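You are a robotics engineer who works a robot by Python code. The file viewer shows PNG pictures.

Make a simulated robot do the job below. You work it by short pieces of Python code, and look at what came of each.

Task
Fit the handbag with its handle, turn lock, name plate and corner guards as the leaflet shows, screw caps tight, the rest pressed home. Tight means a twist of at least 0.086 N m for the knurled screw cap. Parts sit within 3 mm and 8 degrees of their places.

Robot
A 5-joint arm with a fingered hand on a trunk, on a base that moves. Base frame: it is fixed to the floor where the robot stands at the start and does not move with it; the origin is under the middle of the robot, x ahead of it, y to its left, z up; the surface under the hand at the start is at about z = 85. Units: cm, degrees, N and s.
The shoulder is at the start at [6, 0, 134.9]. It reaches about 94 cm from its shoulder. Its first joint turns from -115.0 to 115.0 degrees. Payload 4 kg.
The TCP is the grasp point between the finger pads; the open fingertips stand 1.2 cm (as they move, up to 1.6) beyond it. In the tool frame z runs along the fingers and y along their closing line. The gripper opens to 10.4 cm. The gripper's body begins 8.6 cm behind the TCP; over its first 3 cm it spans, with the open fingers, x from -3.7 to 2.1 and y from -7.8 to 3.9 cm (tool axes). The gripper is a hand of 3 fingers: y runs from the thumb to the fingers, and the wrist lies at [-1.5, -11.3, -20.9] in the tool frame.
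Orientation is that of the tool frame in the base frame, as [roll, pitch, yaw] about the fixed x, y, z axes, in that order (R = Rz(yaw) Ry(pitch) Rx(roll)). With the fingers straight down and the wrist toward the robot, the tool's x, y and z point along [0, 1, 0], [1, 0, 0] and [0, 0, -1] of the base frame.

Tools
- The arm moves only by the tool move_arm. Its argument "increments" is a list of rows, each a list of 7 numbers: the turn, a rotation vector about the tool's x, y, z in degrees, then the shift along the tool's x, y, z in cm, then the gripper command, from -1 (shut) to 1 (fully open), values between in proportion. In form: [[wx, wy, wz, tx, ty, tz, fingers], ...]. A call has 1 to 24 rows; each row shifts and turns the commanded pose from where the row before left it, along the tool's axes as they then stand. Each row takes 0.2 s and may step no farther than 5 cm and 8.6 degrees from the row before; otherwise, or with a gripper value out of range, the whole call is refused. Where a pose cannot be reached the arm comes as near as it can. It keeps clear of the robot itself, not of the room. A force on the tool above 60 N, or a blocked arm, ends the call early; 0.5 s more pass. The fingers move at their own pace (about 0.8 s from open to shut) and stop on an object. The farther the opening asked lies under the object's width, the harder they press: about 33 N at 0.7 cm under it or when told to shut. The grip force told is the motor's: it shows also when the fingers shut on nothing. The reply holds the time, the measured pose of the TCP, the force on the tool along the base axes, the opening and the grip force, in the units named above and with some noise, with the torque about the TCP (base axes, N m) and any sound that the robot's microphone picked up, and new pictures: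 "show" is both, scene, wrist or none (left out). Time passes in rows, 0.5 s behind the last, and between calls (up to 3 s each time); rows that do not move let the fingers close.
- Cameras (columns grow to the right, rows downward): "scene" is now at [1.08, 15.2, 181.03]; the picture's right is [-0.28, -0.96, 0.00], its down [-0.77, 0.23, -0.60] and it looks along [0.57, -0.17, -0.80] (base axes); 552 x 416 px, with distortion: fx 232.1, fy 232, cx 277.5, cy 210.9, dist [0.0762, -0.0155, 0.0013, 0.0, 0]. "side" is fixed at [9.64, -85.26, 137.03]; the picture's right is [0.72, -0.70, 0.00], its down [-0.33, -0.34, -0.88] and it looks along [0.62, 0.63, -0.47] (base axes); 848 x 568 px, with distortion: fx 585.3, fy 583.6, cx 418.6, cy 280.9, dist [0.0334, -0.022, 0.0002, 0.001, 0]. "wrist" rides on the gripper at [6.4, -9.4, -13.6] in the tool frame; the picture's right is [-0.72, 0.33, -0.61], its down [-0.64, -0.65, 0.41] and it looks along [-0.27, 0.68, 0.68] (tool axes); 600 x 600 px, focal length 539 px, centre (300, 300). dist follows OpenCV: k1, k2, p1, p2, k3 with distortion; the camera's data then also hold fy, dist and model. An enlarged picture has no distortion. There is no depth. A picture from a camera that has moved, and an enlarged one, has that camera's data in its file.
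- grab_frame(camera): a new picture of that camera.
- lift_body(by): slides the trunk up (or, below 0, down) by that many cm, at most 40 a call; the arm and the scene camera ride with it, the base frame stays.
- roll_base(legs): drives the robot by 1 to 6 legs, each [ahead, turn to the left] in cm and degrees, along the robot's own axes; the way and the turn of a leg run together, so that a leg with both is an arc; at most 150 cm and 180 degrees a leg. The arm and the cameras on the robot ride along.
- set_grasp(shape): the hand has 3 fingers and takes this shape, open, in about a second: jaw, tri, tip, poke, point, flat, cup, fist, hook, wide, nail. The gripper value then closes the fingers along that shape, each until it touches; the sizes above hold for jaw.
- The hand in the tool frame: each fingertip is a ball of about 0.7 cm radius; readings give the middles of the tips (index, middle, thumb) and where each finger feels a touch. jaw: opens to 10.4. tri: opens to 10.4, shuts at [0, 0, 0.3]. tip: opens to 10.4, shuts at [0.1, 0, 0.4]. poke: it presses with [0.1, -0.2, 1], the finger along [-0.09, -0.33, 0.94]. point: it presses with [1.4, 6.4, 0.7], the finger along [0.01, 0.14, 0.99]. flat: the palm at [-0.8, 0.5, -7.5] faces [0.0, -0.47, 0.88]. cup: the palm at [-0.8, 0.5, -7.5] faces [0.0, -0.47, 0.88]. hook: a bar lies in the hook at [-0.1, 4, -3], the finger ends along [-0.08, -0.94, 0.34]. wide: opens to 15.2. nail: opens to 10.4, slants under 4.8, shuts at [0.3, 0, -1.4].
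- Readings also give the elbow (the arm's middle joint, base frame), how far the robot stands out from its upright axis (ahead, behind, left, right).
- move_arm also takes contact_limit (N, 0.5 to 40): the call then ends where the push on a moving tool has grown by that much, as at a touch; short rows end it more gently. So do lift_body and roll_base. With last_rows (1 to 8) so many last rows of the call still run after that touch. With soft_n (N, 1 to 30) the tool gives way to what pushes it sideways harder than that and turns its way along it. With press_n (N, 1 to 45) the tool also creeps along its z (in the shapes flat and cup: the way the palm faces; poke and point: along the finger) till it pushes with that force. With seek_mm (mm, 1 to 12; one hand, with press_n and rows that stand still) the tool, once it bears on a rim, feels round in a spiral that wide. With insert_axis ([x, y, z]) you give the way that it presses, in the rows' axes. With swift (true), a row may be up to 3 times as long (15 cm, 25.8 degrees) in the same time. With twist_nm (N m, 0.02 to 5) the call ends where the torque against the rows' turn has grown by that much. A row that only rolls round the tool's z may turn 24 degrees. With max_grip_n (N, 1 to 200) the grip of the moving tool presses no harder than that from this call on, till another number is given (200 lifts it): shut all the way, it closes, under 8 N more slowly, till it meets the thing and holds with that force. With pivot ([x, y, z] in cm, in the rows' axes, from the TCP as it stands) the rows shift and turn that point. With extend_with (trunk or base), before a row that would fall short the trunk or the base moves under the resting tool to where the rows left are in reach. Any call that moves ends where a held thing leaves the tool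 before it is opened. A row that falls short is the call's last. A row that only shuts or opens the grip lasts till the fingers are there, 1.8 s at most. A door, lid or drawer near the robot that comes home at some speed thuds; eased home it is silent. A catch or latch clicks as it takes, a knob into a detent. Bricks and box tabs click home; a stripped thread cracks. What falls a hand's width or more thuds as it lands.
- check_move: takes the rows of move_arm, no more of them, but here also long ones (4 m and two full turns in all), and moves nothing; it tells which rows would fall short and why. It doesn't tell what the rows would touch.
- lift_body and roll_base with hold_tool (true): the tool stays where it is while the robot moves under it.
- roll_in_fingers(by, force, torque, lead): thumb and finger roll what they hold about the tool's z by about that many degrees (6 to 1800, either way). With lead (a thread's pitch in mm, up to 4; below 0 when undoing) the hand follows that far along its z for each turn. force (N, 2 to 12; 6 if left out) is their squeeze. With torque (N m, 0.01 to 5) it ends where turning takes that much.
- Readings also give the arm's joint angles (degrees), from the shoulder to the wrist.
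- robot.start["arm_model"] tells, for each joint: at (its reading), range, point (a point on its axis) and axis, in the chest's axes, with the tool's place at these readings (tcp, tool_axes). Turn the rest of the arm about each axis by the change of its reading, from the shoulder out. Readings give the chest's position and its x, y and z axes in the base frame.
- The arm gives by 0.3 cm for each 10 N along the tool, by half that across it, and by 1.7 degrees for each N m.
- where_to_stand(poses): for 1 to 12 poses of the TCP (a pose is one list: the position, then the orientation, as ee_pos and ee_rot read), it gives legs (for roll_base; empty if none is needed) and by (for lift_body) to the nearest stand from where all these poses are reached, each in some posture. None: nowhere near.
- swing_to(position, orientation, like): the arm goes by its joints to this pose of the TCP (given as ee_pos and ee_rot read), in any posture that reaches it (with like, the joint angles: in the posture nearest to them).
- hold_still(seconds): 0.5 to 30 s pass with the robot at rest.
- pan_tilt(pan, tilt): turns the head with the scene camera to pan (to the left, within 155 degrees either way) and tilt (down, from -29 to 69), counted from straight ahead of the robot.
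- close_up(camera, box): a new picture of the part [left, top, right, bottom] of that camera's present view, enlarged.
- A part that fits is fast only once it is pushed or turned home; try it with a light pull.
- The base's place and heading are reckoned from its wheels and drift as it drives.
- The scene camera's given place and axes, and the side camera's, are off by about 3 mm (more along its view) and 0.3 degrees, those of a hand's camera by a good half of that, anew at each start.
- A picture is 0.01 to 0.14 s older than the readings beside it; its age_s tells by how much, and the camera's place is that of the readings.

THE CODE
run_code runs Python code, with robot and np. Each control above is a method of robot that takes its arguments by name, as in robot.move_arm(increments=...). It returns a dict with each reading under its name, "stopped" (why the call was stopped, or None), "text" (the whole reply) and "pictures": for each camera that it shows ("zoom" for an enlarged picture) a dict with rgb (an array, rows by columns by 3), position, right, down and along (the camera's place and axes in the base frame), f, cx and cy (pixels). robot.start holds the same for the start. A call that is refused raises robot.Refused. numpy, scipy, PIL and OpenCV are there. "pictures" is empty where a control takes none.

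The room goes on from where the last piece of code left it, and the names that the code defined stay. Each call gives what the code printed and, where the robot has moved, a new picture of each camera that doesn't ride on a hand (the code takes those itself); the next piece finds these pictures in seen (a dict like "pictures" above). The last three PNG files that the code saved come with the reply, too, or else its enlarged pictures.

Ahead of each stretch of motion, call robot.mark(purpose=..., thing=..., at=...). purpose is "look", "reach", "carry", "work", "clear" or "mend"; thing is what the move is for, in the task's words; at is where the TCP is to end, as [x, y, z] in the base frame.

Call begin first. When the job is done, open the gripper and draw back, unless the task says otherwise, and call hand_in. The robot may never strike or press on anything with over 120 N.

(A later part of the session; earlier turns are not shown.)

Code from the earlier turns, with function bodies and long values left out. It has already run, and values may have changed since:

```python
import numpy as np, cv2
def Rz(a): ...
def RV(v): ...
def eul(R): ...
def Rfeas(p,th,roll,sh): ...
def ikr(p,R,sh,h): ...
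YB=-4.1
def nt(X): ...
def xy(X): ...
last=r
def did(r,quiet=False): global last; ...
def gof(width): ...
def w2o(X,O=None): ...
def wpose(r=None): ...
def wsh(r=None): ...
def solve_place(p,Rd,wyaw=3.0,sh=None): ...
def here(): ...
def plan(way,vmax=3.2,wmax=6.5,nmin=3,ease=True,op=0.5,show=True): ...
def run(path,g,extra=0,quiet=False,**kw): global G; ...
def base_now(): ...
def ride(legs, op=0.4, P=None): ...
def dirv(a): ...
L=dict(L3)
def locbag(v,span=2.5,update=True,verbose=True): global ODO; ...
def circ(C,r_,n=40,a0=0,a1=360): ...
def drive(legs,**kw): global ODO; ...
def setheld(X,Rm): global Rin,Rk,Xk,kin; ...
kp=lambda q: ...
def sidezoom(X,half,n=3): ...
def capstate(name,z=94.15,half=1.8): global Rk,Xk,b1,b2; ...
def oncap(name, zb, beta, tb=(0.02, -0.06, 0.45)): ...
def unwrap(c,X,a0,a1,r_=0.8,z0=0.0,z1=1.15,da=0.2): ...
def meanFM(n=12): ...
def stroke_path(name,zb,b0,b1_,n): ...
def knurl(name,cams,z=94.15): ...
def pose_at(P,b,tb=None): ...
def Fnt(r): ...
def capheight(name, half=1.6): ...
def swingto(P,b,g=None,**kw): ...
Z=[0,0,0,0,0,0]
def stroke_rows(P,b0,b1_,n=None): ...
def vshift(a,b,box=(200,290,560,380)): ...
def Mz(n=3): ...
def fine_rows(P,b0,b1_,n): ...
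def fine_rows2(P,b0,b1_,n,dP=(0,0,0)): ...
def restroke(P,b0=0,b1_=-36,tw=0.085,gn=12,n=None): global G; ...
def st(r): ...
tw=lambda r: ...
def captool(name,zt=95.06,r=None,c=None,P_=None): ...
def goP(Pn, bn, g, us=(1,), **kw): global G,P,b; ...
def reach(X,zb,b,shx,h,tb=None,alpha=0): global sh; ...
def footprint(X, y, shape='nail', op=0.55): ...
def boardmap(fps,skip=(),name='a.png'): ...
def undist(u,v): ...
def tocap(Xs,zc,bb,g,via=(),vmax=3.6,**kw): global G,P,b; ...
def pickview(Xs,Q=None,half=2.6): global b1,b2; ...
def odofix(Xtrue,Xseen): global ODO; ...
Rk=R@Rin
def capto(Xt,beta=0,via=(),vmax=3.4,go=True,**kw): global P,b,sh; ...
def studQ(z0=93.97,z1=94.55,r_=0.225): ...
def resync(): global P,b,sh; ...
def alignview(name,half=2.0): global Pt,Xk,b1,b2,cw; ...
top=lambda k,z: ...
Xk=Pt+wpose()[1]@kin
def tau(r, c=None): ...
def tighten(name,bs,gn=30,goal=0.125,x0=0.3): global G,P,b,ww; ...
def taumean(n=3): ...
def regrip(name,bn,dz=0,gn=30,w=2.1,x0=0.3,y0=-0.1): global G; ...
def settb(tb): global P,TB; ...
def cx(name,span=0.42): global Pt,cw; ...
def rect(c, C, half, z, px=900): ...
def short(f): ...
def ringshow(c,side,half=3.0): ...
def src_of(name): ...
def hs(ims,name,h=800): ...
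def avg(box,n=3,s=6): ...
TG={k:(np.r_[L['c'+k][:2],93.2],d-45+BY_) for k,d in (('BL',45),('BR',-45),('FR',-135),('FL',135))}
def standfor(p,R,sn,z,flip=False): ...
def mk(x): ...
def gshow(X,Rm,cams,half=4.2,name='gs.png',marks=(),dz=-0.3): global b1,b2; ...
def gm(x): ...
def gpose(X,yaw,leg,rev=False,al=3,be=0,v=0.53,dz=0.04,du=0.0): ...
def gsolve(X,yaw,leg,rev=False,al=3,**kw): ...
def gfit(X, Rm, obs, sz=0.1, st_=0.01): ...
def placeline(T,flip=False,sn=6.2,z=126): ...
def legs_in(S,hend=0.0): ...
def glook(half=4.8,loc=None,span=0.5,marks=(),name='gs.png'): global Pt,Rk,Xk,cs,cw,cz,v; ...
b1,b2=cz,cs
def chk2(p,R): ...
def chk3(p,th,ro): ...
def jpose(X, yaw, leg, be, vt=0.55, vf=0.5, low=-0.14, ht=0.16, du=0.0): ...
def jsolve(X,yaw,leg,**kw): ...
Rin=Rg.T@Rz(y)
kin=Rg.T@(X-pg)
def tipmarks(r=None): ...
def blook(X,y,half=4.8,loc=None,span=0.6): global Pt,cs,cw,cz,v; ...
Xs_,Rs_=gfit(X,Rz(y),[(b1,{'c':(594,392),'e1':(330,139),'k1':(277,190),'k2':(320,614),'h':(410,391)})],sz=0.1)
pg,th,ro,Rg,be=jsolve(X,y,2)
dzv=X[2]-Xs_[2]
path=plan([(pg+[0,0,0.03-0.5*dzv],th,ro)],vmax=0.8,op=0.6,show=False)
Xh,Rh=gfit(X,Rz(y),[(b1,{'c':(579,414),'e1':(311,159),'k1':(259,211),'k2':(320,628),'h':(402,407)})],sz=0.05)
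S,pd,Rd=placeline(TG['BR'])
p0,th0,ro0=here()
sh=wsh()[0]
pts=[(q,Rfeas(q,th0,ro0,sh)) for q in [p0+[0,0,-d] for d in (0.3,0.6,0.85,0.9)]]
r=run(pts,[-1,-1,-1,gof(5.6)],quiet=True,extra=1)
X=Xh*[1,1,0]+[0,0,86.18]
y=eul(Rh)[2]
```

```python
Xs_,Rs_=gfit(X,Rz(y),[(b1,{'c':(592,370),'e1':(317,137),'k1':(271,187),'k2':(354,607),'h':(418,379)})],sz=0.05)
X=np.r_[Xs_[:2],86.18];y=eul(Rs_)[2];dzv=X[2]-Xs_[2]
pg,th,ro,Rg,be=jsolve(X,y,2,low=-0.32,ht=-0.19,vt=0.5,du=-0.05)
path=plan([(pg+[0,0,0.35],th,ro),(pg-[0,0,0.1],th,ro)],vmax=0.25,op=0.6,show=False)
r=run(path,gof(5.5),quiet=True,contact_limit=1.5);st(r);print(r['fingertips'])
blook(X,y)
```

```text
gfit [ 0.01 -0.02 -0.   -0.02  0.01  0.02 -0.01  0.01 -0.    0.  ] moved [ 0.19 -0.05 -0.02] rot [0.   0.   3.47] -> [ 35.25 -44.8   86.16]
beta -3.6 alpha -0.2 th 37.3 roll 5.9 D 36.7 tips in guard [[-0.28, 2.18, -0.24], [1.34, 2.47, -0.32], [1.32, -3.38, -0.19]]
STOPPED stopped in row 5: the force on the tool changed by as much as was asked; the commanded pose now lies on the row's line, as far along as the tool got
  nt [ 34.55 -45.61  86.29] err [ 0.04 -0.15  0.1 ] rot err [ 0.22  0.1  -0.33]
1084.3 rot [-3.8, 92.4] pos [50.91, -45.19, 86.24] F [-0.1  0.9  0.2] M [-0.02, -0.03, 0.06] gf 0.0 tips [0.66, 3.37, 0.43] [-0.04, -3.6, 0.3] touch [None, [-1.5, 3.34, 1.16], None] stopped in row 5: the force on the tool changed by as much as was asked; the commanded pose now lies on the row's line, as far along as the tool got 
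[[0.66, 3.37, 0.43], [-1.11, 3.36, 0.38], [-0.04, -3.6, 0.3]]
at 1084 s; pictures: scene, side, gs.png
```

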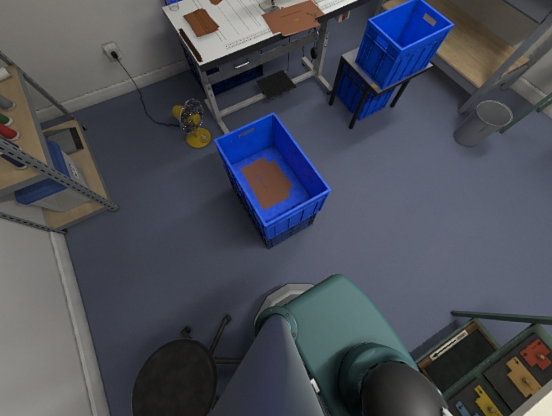

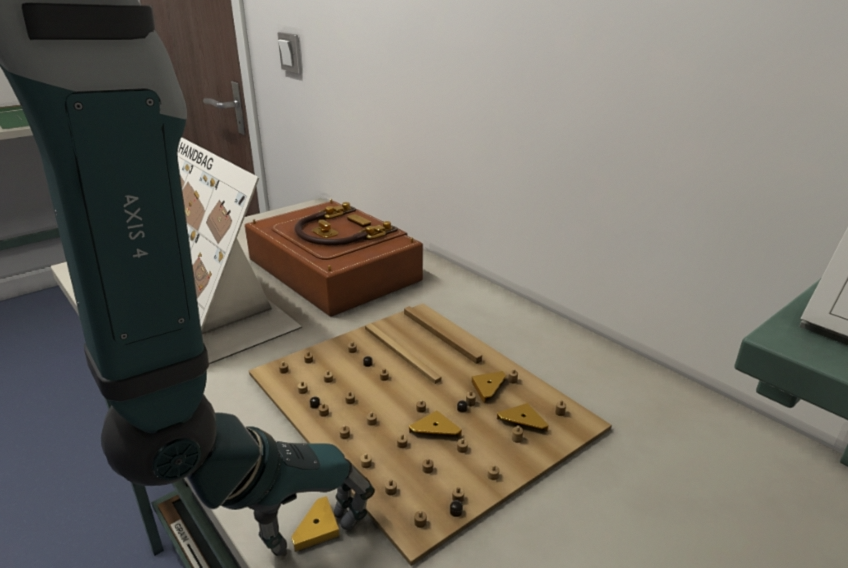

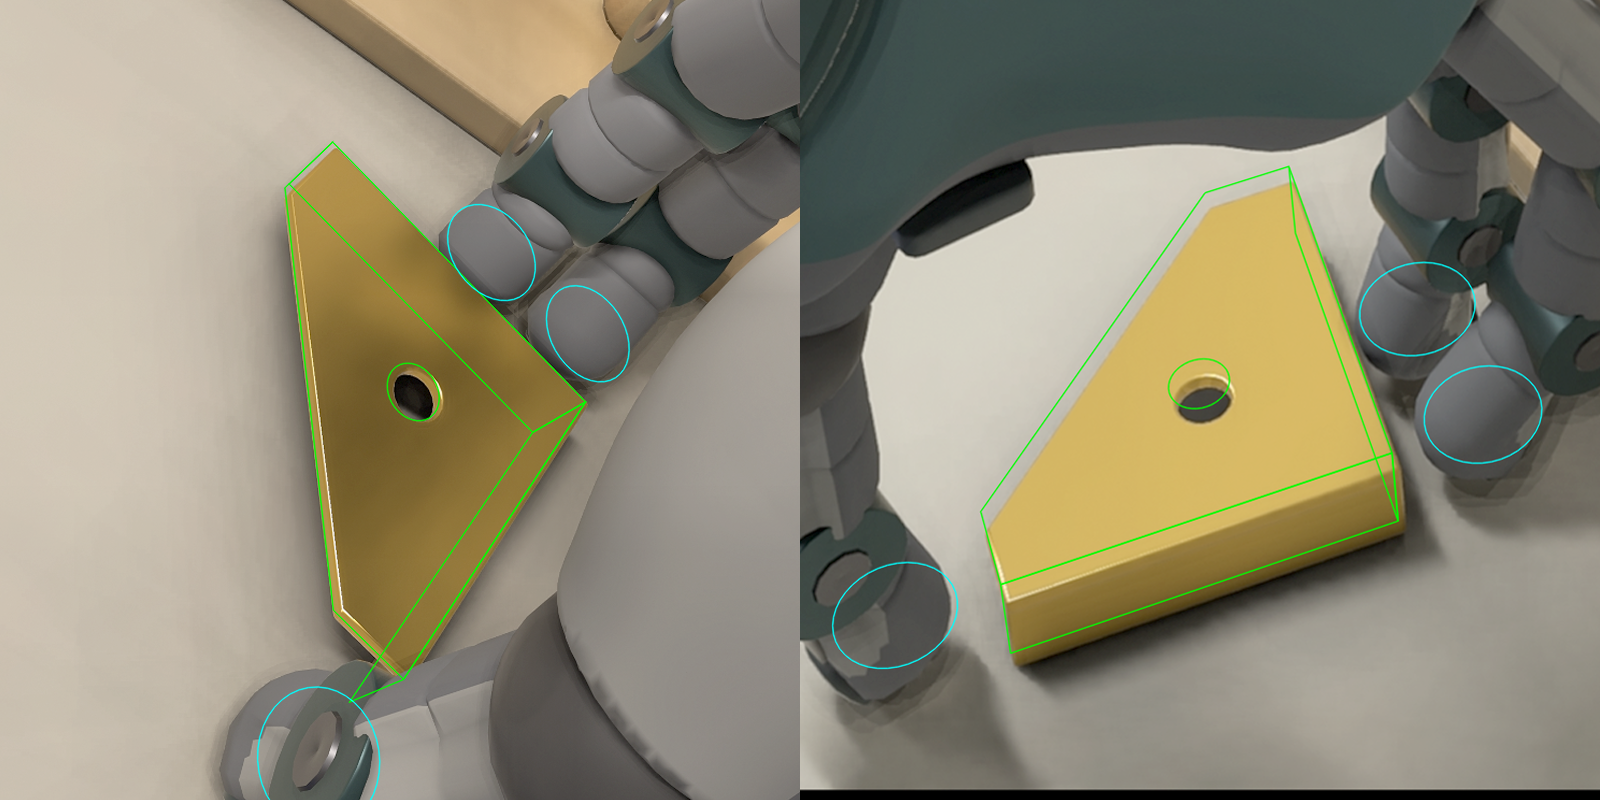

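```python
R=wpose()[1]
r=did(robot.move_arm(increments=[[0,0,0,*map(float,R.T@xy([0,0.08,0.02])),gof(5.0)],Z+[-1]],max_grip_n=7),True);G=-1;st(r);print(r['gripper_width'],r['fingertips'])
Pt=wpose()[0];setheld(X,Rz(y))
if 4.0<r['gripper_width']<4.7:
    robot.mark(purpose='carry',thing='corner guard (first) to the right rear corner',at=w2o(pd).tolist())
    p0,th0,ro0=here()
    r=run(plan([(p0+[0,0,1.5],th0,ro0)],vmax=0.8,show=False),-1,quiet=True);st(r);print(r['gripper_width'],r['fingertips'])
glook()
```

```text
1085.5 rot [-3.8, 92.5] pos [50.87, -44.84, 86.28] F [ 0.  -0.4 -0.4] M [0.02, 0.01, 0.03] gf 7.0 tips [0.61, 3.0, 0.38] [-0.08, -2.91, 0.34] touch [[0.6, 2.52, 0.36], [-1.02, 2.33, 0.28], [-0.1, -2.28, 0.28]] None 
4.47 [[0.61, 3.0, 0.38], [-1.05, 2.89, 0.36], [-0.08, -2.91, 0.34]]
  nt [ 34.58 -45.34  87.76] err [ 0.02  0.02 -0.06] rot err [0.04 0.06 0.02]
1086.5 rot [-3.8, 92.5] pos [50.92, -44.87, 87.7] F [ 0.8 -0.2  0.3] M [-0.02, 0.01, 0.01] gf 7.0 tips [0.61, 3.0, 0.38] [-0.08, -2.91, 0.34] touch [[0.73, 2.48, 0.4], [-1.0, 2.3, 0.4], [-0.17, -2.31, 0.28]] None 
4.34 [[0.61, 3.0, 0.38], [-1.09, 2.89, 0.39], [-0.08, -2.91, 0.34]]
guard at [ 35.27 -44.78  87.62] [  -0.1    0.  -107.1]
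at 1087 s; pictures: scene, side, gs.png
```

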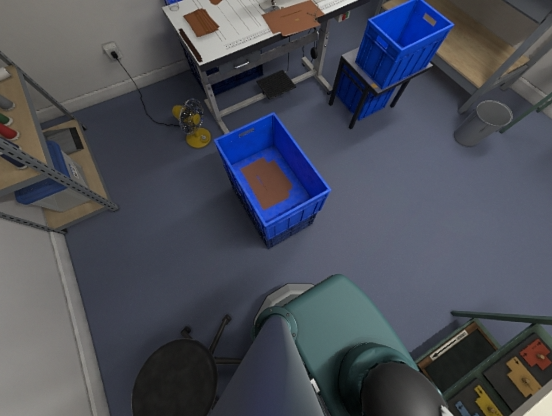

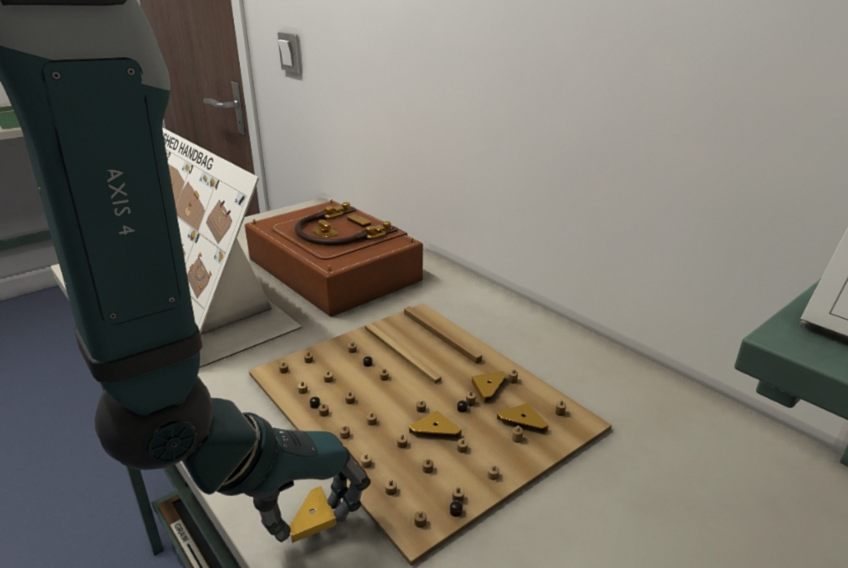

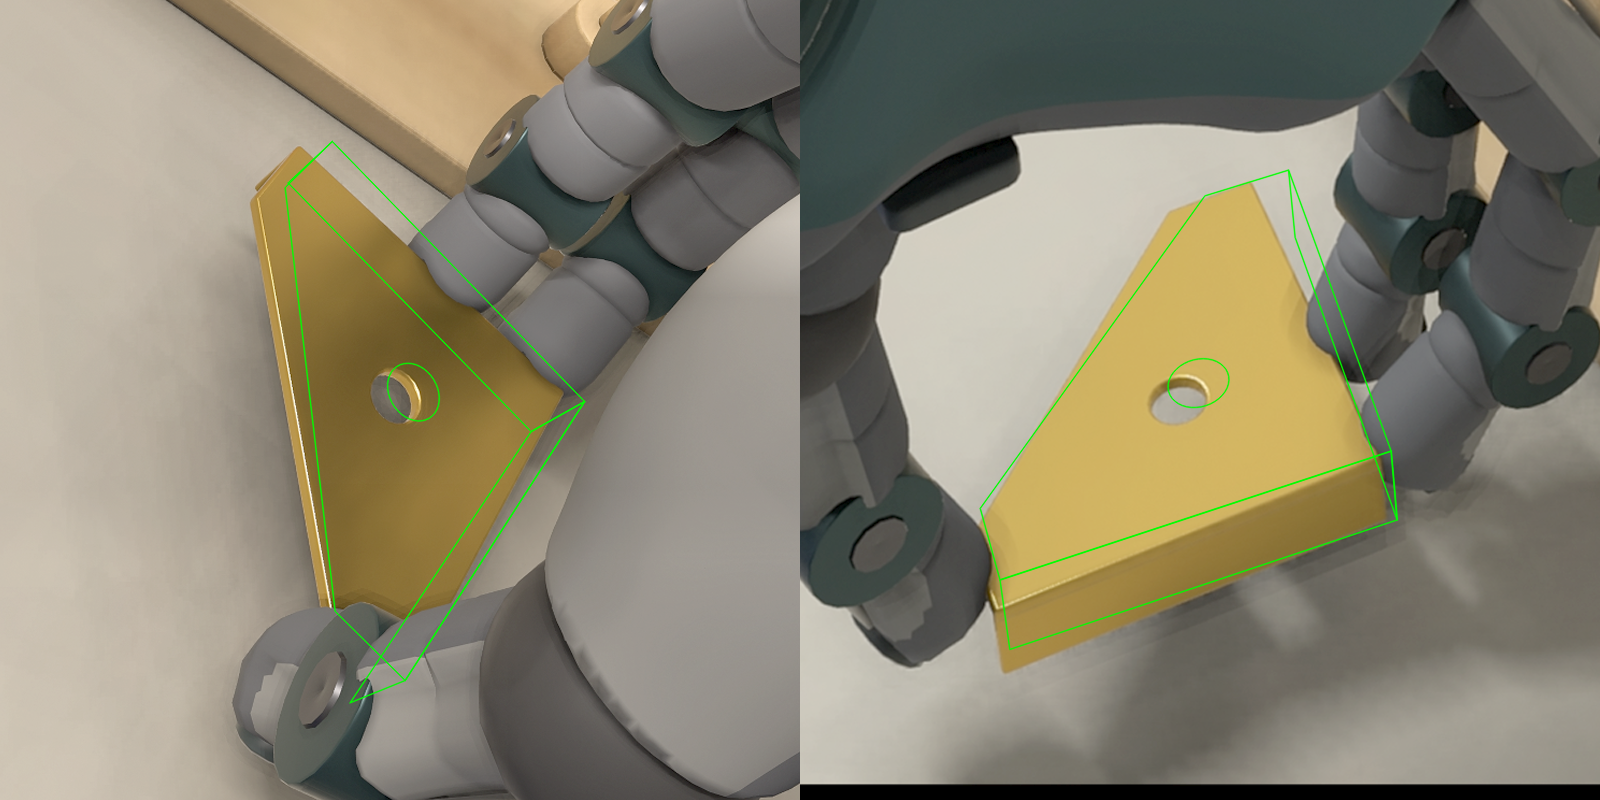

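```python
Xh,Rh=gfit(Xk,Rk,[(b1,{'c':(563,397),'e1':(299,147),'k1':(252,200),'h':(396,396)})],sz=0.05,st_=1.0)
setheld(Xh,Rh);old=b1
r=did(robot.hold_still(seconds=2),True);st(r);print(r['gripper_width'])
glook()
S,pd,Rd=placeline(TG['BR'])
R=wpose()[1];print([((Pt+R@np.array(t)-Xk)@Rk).round(2) for t in last['touch'] if t])
```

```text
gfit [ 0.02 -0.01 -0.01  0.    0.02 -0.02 -0.02  0.03] moved [-0.22  0.19 -0.01] rot [0.25 0.58 3.72] -> [ 35.05 -44.59  87.61]
1088.5 rot [-3.8, 92.5] pos [50.92, -44.88, 87.68] F [ 0.   0.1 -0.4] M [-0.02, 0.01, -0.02] gf 7.1 tips [0.61, 3.0, 0.38] [0.06, -2.85, 0.29] touch [[0.7, 2.44, 0.33], [-1.0, 2.35, 0.33], [-0.05, -2.32, 0.19]] None 
4.33
guard at [ 35.05 -44.59  87.6 ] [  -0.7    0.1 -103.4]
stand [  6.2 -25.7 126. ] az 11.5 D 63.1 q [-11.  68.  63.  11.   6.]
[array([-0.15,  2.06, -0.11]), array([ 1.55,  2.16, -0.22]), array([ 1.14, -2.59, -0.07])]
at 1089 s; pictures: scene, side, gs.png
```

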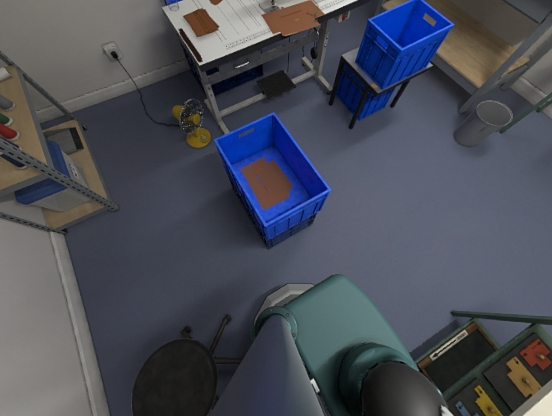

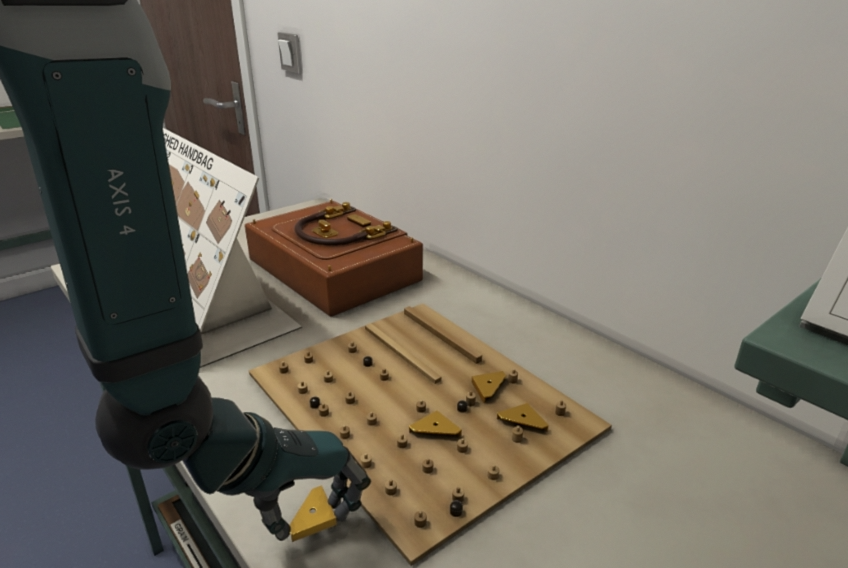

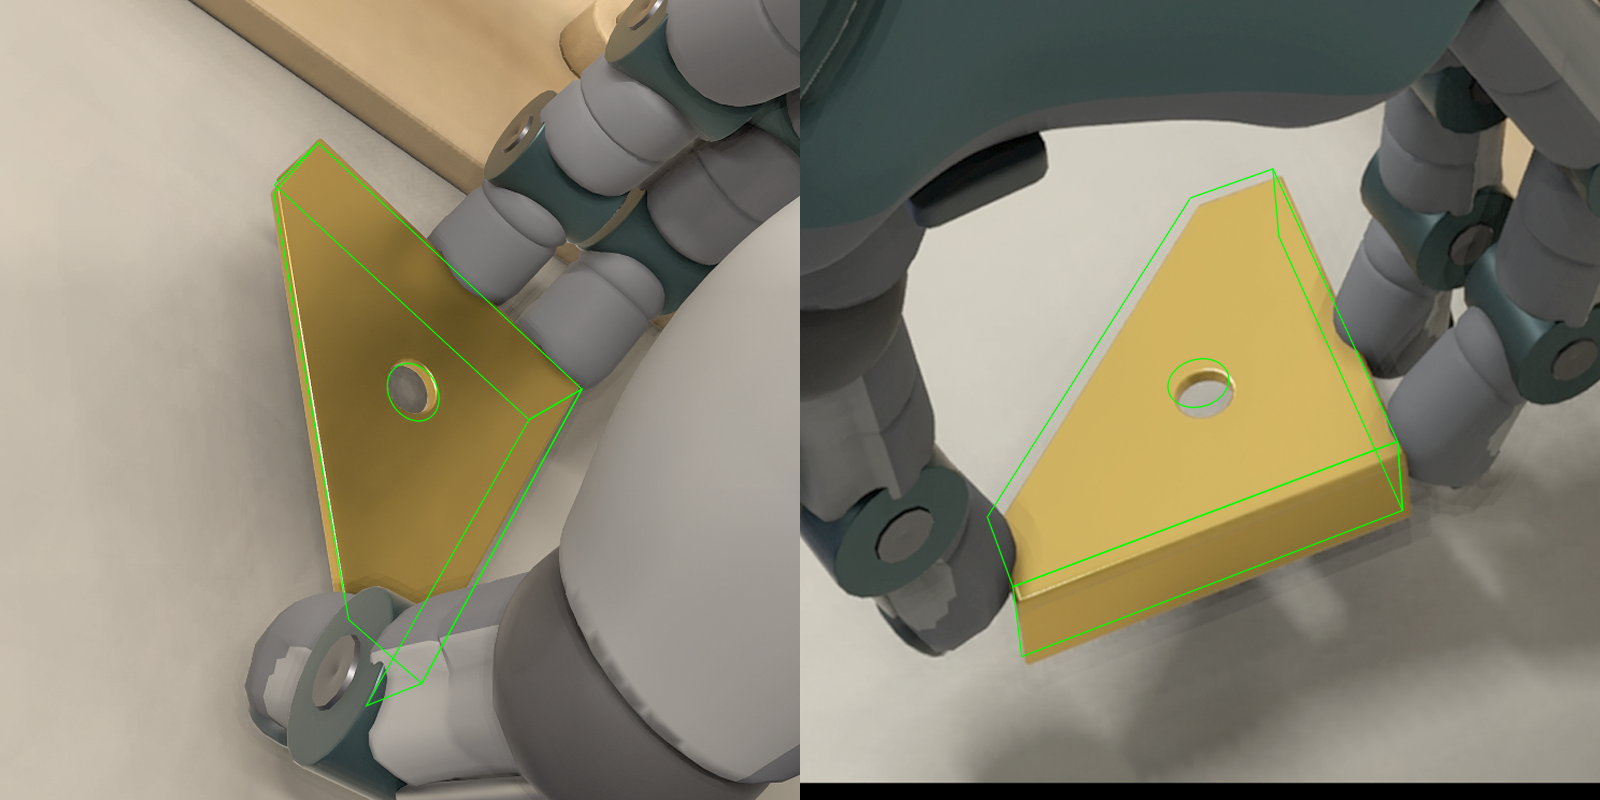

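```python
legs=legs_in(S)
p0,th0,ro0=here();pl=p0.copy();pl[2]=99
path=plan([(pl,th0,ro0)],vmax=2.6,op=0.5);ride(legs,0.5,path[-1])
robot.mark(purpose='carry',thing='corner guard (first) to the right rear corner',at=w2o(pd).tolist())
r=run(path,-1,quiet=True);st(r);print(r['gripper_width'])
if not r['stopped'] and r['gripper_width']>4.15:
    r=drive(legs);st(r)
    r=did(robot.pan_tilt(pan=5,tilt=56),True)
glook()
```

```text
rows 5 clear {'fore': 39.5, 'upper': 52.3, 'hand': 34.0, 'cam': 31.3, 'tip': 34.8, 'fing': 34.7} qmin [ 91.  30. 131. -37.   6.  32.] qmax [ 91.4  48.9 137.4 -24.    6.3  35.5]
legs [[17.5, 0.0], [13.6, -89.5]] end base [  0.2  -25.67] 0.0 tcp [  7.   -68.83  99.  ] clear {'fore': 29.6, 'upper': 41.5, 'hand': 19.4, 'cam': 22.4, 'tip': 17.7, 'fing': 17.7}
  nt [ 34.46 -45.34  99.17] err [-0.12  0.    0.17] rot err [-0.19 -0.16  0.34]
1090.0 rot [-3.7, 92.9] pos [50.8, -44.88, 99.17] F [-0.1  0.  -0.9] M [-0.02, 0.02, -0.01] gf 6.8 tips [0.61, 3.0, 0.38] [0.06, -2.85, 0.29] touch [[0.7, 2.43, 0.4], [-1.01, 2.24, 0.41], [-0.01, -2.33, 0.3]] None 
4.36
t 1095.2 pos [28.0, -72.61, 99.17] rot [179.9, -3.5, 4.1] F [0.6, -1.1, 0.0] M [-0.03, 0.02, 0.02] w 4.29 gf 7.1 stop None
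  q [91.4, 29.5, 0.0, 137.7, 0.0, -24.4, 6.1] base [13.56, -31.68, 10.3] chest [13.58, -31.5, 125.86] 10.26 tips [[0.61, 3.0, 0.38], [-1.09, 2.89, 0.39], [0.04, -2.82, 0.38]] {'touch': [[0.61, 2.48, 0.41], [-1.0, 2.32, 0.37], [0.06, -2.28, 0.31]], 'stops so far': 3}
  base [  0.18 -25.41] -0.4311212849586106 tcp [  6.7  -68.5   99.11]
1095.2 rot [-3.5, 4.1] pos [28.0, -72.61, 99.17] F [ 0.4 -1.2  0. ] M [-0.03, 0.02, 0.02] gf 7.1 tips [0.61, 3.0, 0.38] [0.04, -2.82, 0.38] touch [[0.61, 2.48, 0.41], [-1.0, 2.32, 0.37], [0.06, -2.28, 0.31]] None 
guard at [  7.37 -69.04  98.89] [ -0.5  -0.1 167. ]
at 1097 s; pictures: scene, side, gs.png
```

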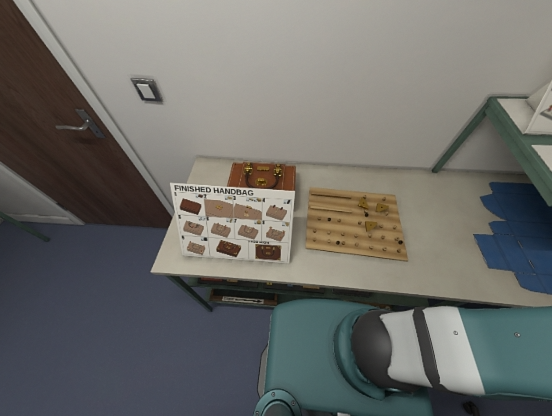

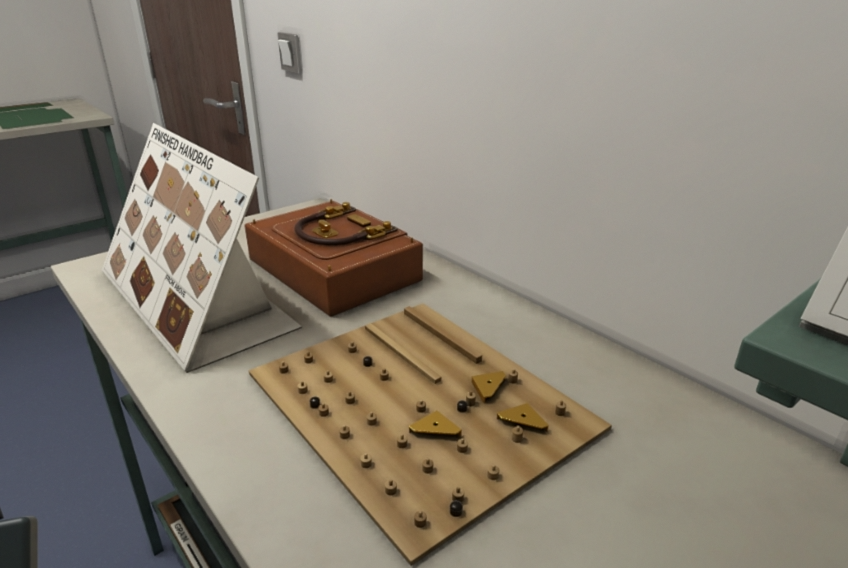

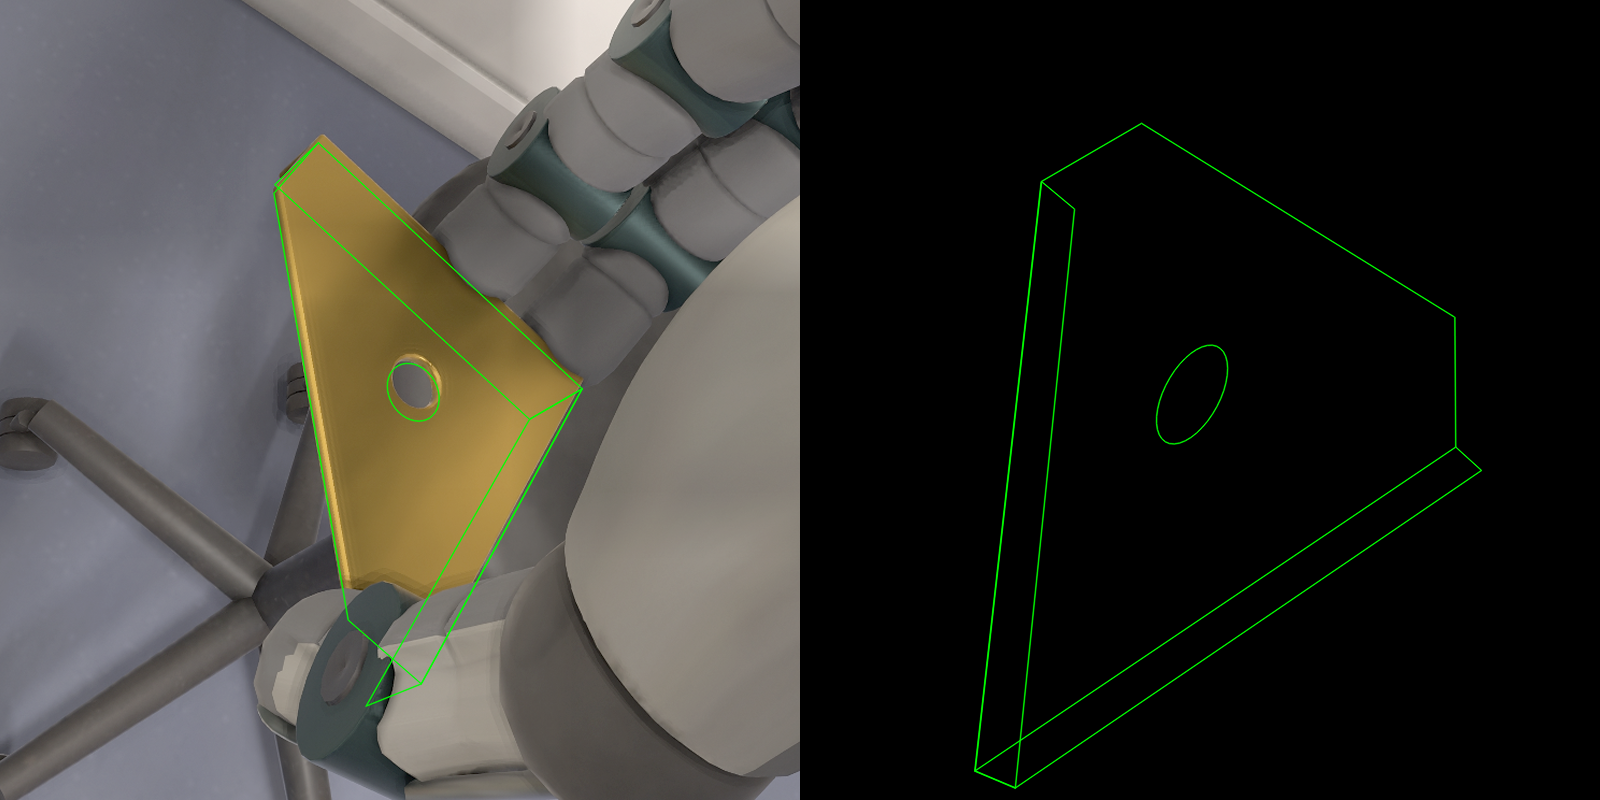

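```python
def gplace(T,h,tilt=5,dyaw=0,wyaw=1.0,show=True):
    Rd=Rz(T[1]+dyaw)@Rin.T;ax=np.cross([0,0,1.0],Rd[:,1]);ax/=np.linalg.norm(ax);Rd=RV(ax*tilt)@Rd;Xt=T[0]+[0,0,h];p=Xt-Rd@kin
    for i in range(2): R2,th2,ro2,e=solve_place(p,Rd,wyaw);p=Xt-R2@kin
    if show: print('left over',nt(e).round(1),'th',round(th2,1),'roll',round(ro2,1),'D',ikr(p,R2,*wsh())['D'].round(1),'guard euler',(eul(R2@Rin)-[0,0,T[1]]).round(1))
    return p,th2,ro2
def polar(az,r_,z): q=wsh()[0]+dirv(YB+az)*r_;q[2]=z;return q
pp,th,ro=gplace(TG['BR'],3.6);p0,th0,ro0=here()
path=plan([(polar(-55,47,101),th0,ro0),(polar(-15,60,102),th0*0.4+th*0.6,ro),(pp+xy([-1.5,-3,2]),th,ro),(pp,th,ro)],vmax=4.2,wmax=6.0,op=0.5)
r=run(path,-1,quiet=True);st(r);print(r['gripper_width'])
def smk(name): return [circ(np.r_[L['c'+name][:2],z],0.22) for z in (93.0,93.7)]
glook(loc=locbag,span=2.5,marks=smk('BR'));print(base_now())
```

```text
left over [-0.4 -0.1 -0.2] th 32.8 roll 6.0 D 64.3 guard euler [-4.9 -0.9 -0.2]
rows 28 clear {'fore': 11.0, 'upper': 22.1, 'hand': 16.6, 'cam': 14.1, 'tip': 25.0, 'fing': 21.9} qmin [-12.  27.  58. -24.   6.  32.] qmax [ 89.3  66.6 137.9  22.7   6.   64.3]
  nt [78.26 -9.36 97.09] err [ 0.12 -0.2   0.11] rot err [-0.1  -0.03  0.1 ]
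1103.4 rot [-3.2, 107.0] pos [87.34, -1.31, 97.15] F [-0.1  0.8 -0.7] M [-0.02, -0.01, 0.05] gf 6.9 tips [0.4, 2.91, 0.35] [0.04, -2.77, 0.32] touch [[0.6, 2.47, 0.39], [-0.96, 2.39, 0.4], [-0.09, -2.28, 0.25]] None 
4.18
locbag n 49 of 89 rms 0.012 shift [-0.03 -0.47  0.07] rot [ 0.   -0.01 -0.22]
guard at [78.51 -9.   96.98] [ -4.9  -1.  -90. ]
(array([  0.05, -25.57]), np.float64(-0.6312927035717397))
at 1103 s; pictures: scene, side, gs.png
```

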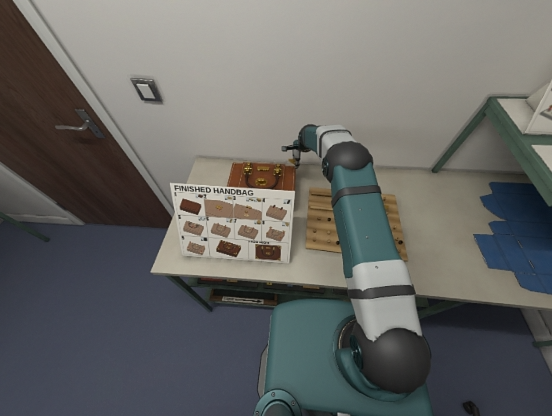

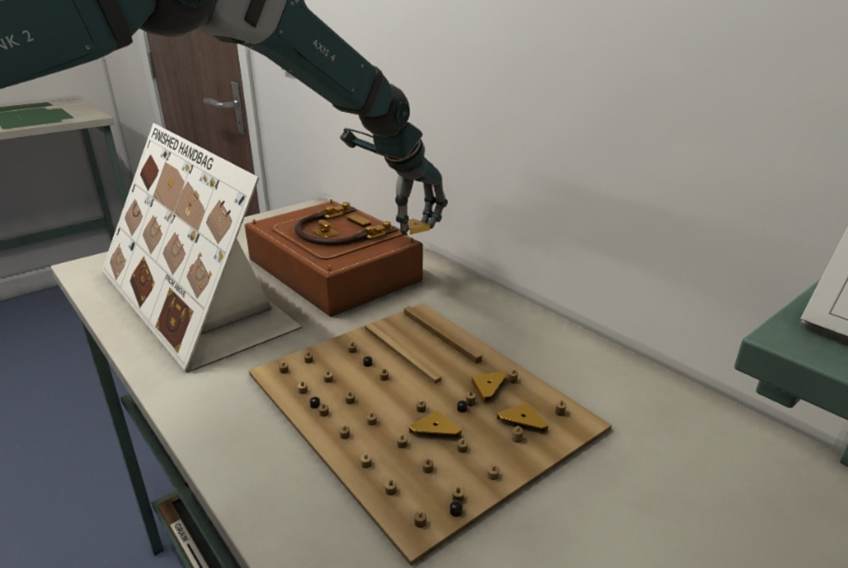

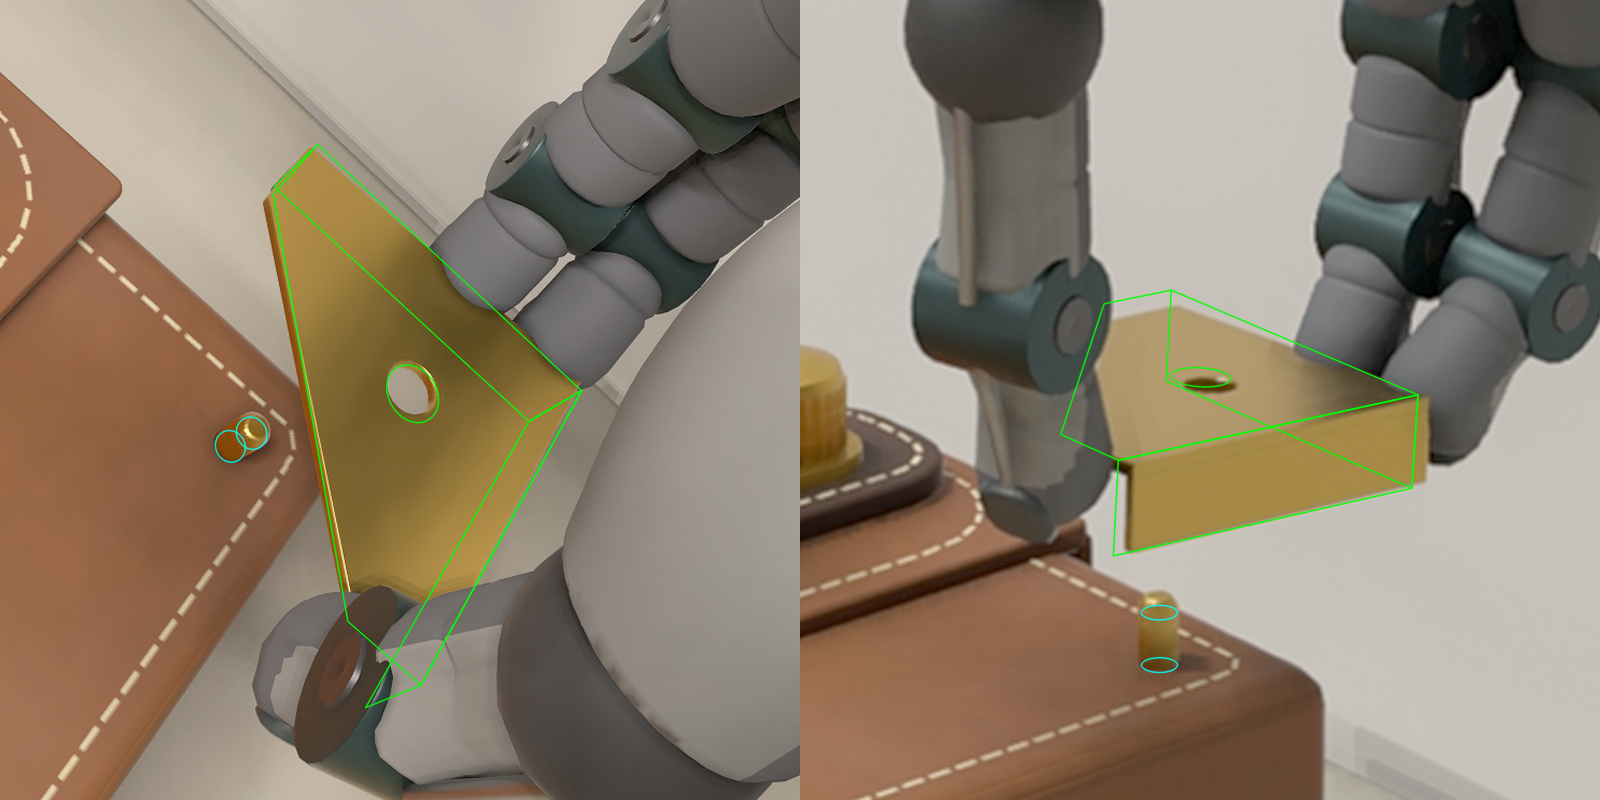

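```python
Xh,Rh=gfit(Xk,Rk,[(b1,{'c':(582,386),'e1':(312,148),'k1':(265,201),'h':(411,389)}),(b2,{'c':(1428-800,399),'cb':(1425-800,481),'e1':(1177-800,306),'e2':(1130-800,464),'e2b':(1126-800,548),'h':(1206-800,381)})],sz=0.15,st_=4.0)
print((eul(Rh)-[0,0,TG['BR'][1]]).round(1))
Xh2,Rh2=gfit(Xk,Rh,[(b1,{'c':(582,386),'e1':(312,148),'k1':(265,201),'h':(411,389)})],sz=0.05,st_=0.5)
```

```text
gfit [ 0.02 -0.03 -0.    0.    0.04 -0.03  0.02  0.01 -0.03 -0.05 -0.04  0.1  -0.02  0.01 -0.01 -0.05  0.01  0.11  0.02  0.03] moved [ 0.11 -0.01 -0.12] rot [-2.49  0.15  0.75] -> [78.63 -9.01 96.86]
[-5.  -3.5  0.4]
gfit [ 0.01 -0.   -0.02 -0.    0.01 -0.03 -0.    0.03] moved [ 0.01  0.02 -0.02] rot [-0.05  0.05 -0.28] -> [78.53 -8.98 96.96]
at 1103 s; pictures: none, as the robot has not moved
```

```python
Rin0=Rin.copy();setheld(Xh*0.7+Xh2*0.3,Rh);Rtrue=Rin.copy()
def gto(T,h,tilt=5,via=0,vmax=1.0,**kw):
    # keeps the present lean about the closing line, corrects yaw and place
    p,th,ro=gplace(T,h,tilt,wyaw=3.0);way=([(p+[0,0,via],th,ro)] if via else [])+[(p,th,ro)]
    r=run(plan(way,vmax=vmax,wmax=3,op=0.5,show=False),-1,quiet=True,**kw);st(r);print(r['gripper_width']);return r
r=gto(TG['BR'],1.15,via=1.0)
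glook(half=3.6,loc=locbag,span=0.5,marks=smk('BR'));print(nt(L['cBR']))
```

```text
left over [-2.3 -0.4 -0.2] th 33.4 roll 7.0 D 64.4 guard euler [-4.5 -2.8 -0.2]
  nt [78.02 -9.09 94.61] err [-0.03  0.07 -0.  ] rot err [-0.   -0.02 -0.01]
1104.5 rot [-3.8, 106.4] pos [86.97, -0.57, 94.67] F [-0.1  0.7 -0.2] M [-0.01, 0.0, 0.01] gf 6.4 tips [0.4, 2.91, 0.35] [0.04, -2.77, 0.32] touch [[0.63, 2.51, 0.44], [-0.98, 2.39, 0.45], [0.06, -2.38, 0.31]] None 
4.18
locbag n 41 of 77 rms 0.014 shift [0.09 0.06 0.11] rot [ 0.02 -0.02  0.24]
guard at [78.48 -8.19 94.46] [ -4.5  -2.8 -89.6]
[78.42 -8.33 93.88]
at 1105 s; pictures: scene, side, gs.png
```

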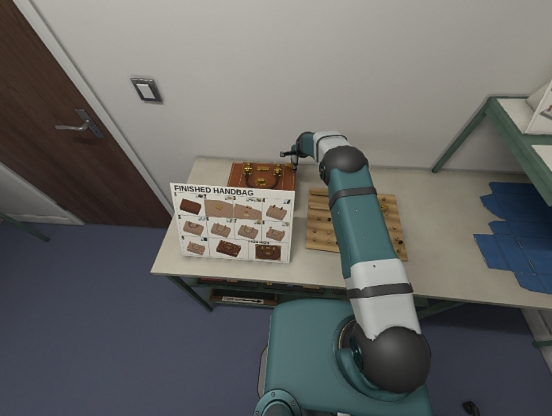

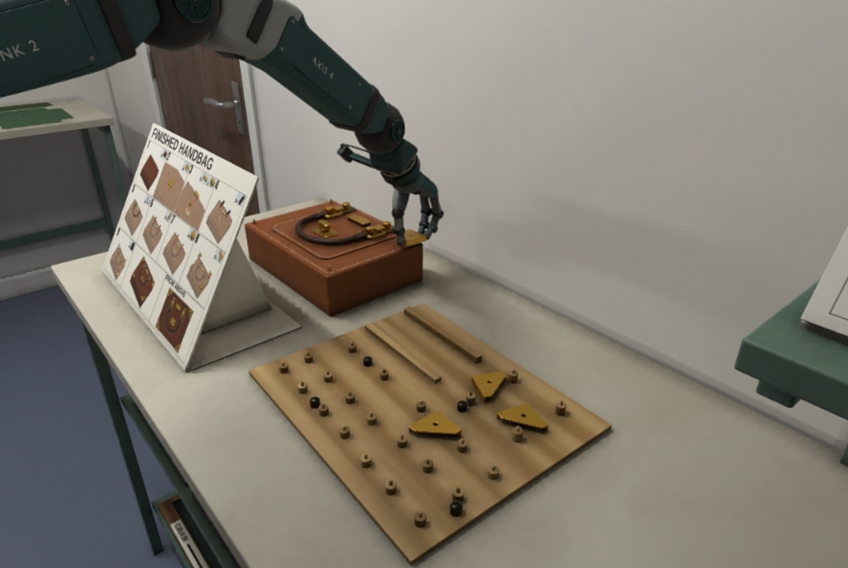

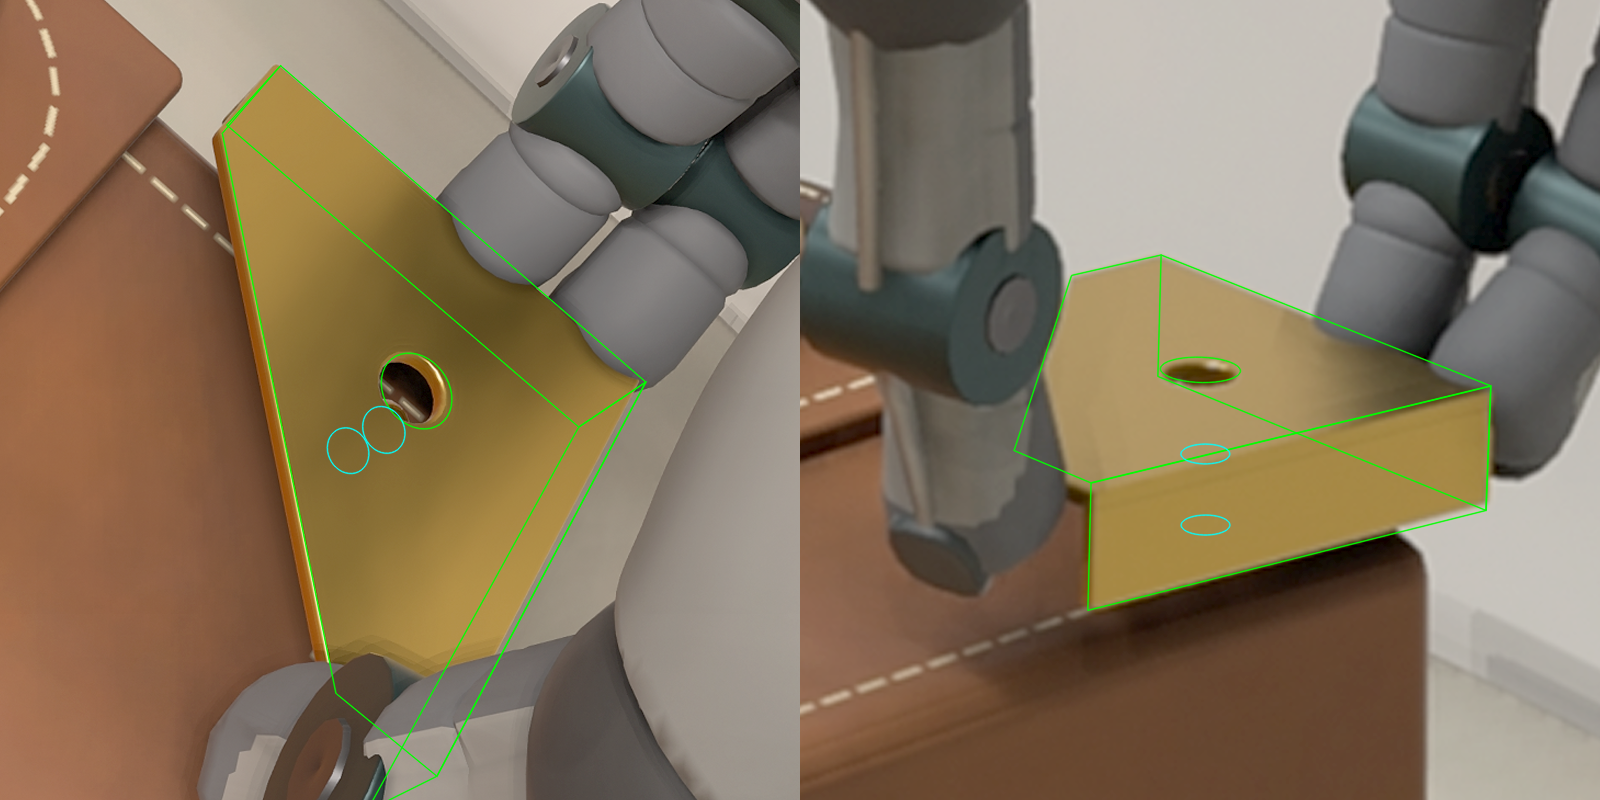

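```python
def gdown(d,depth_,step=0.2,lim=1.5):
    p0,th0,ro0=here();sh=wsh()[0];n=int(np.ceil(depth_/step))
    pts=[(q,Rfeas(q,th0,ro0,sh)) for q in [p0+d*min(1,(i+1)/2)+[0,0,-depth_*i/n] for i in range(n+1)]]
    r=run(pts,-1,quiet=True,contact_limit=lim);st(r);print(r['gripper_width']);return r
r=gdown((TG['BR'][0]-Xk)*[1,1,0],1.05)
glook(half=3.6,loc=locbag,span=0.4,marks=smk('BR'))
```

```text
STOPPED stopped in row 7: the force on the tool changed by as much as was asked; the commanded pose now lies on the row's line, as far along as the tool got
  nt [78.06 -9.02 93.93] err [0.   0.14 0.37] rot err [ 0.17  0.11 -0.19]
1106.4 rot [-4.0, 106.2] pos [86.96, -0.57, 94.0] F [ 0.1  0.2 -0.1] M [0.01, 0.07, 0.03] gf 7.5 tips [0.4, 2.91, 0.35] [0.04, -2.77, 0.32] touch [[0.59, 2.49, 0.4], [-0.97, 2.45, 0.45], [-0.06, -2.37, 0.43]] stopped in row 7: the force on the tool changed by as much as was asked; the commanded pose now lies on the row's line, as far along as the tool got 
4.18
locbag n 38 of 75 rms 0.012 shift [-0.1  -0.11  0.07] rot [ 0.01 -0.01 -0.11]
guard at [78.33 -8.3  93.74] [ -4.7  -2.6 -90. ]
at 1106 s; pictures: scene, side, gs.png
```

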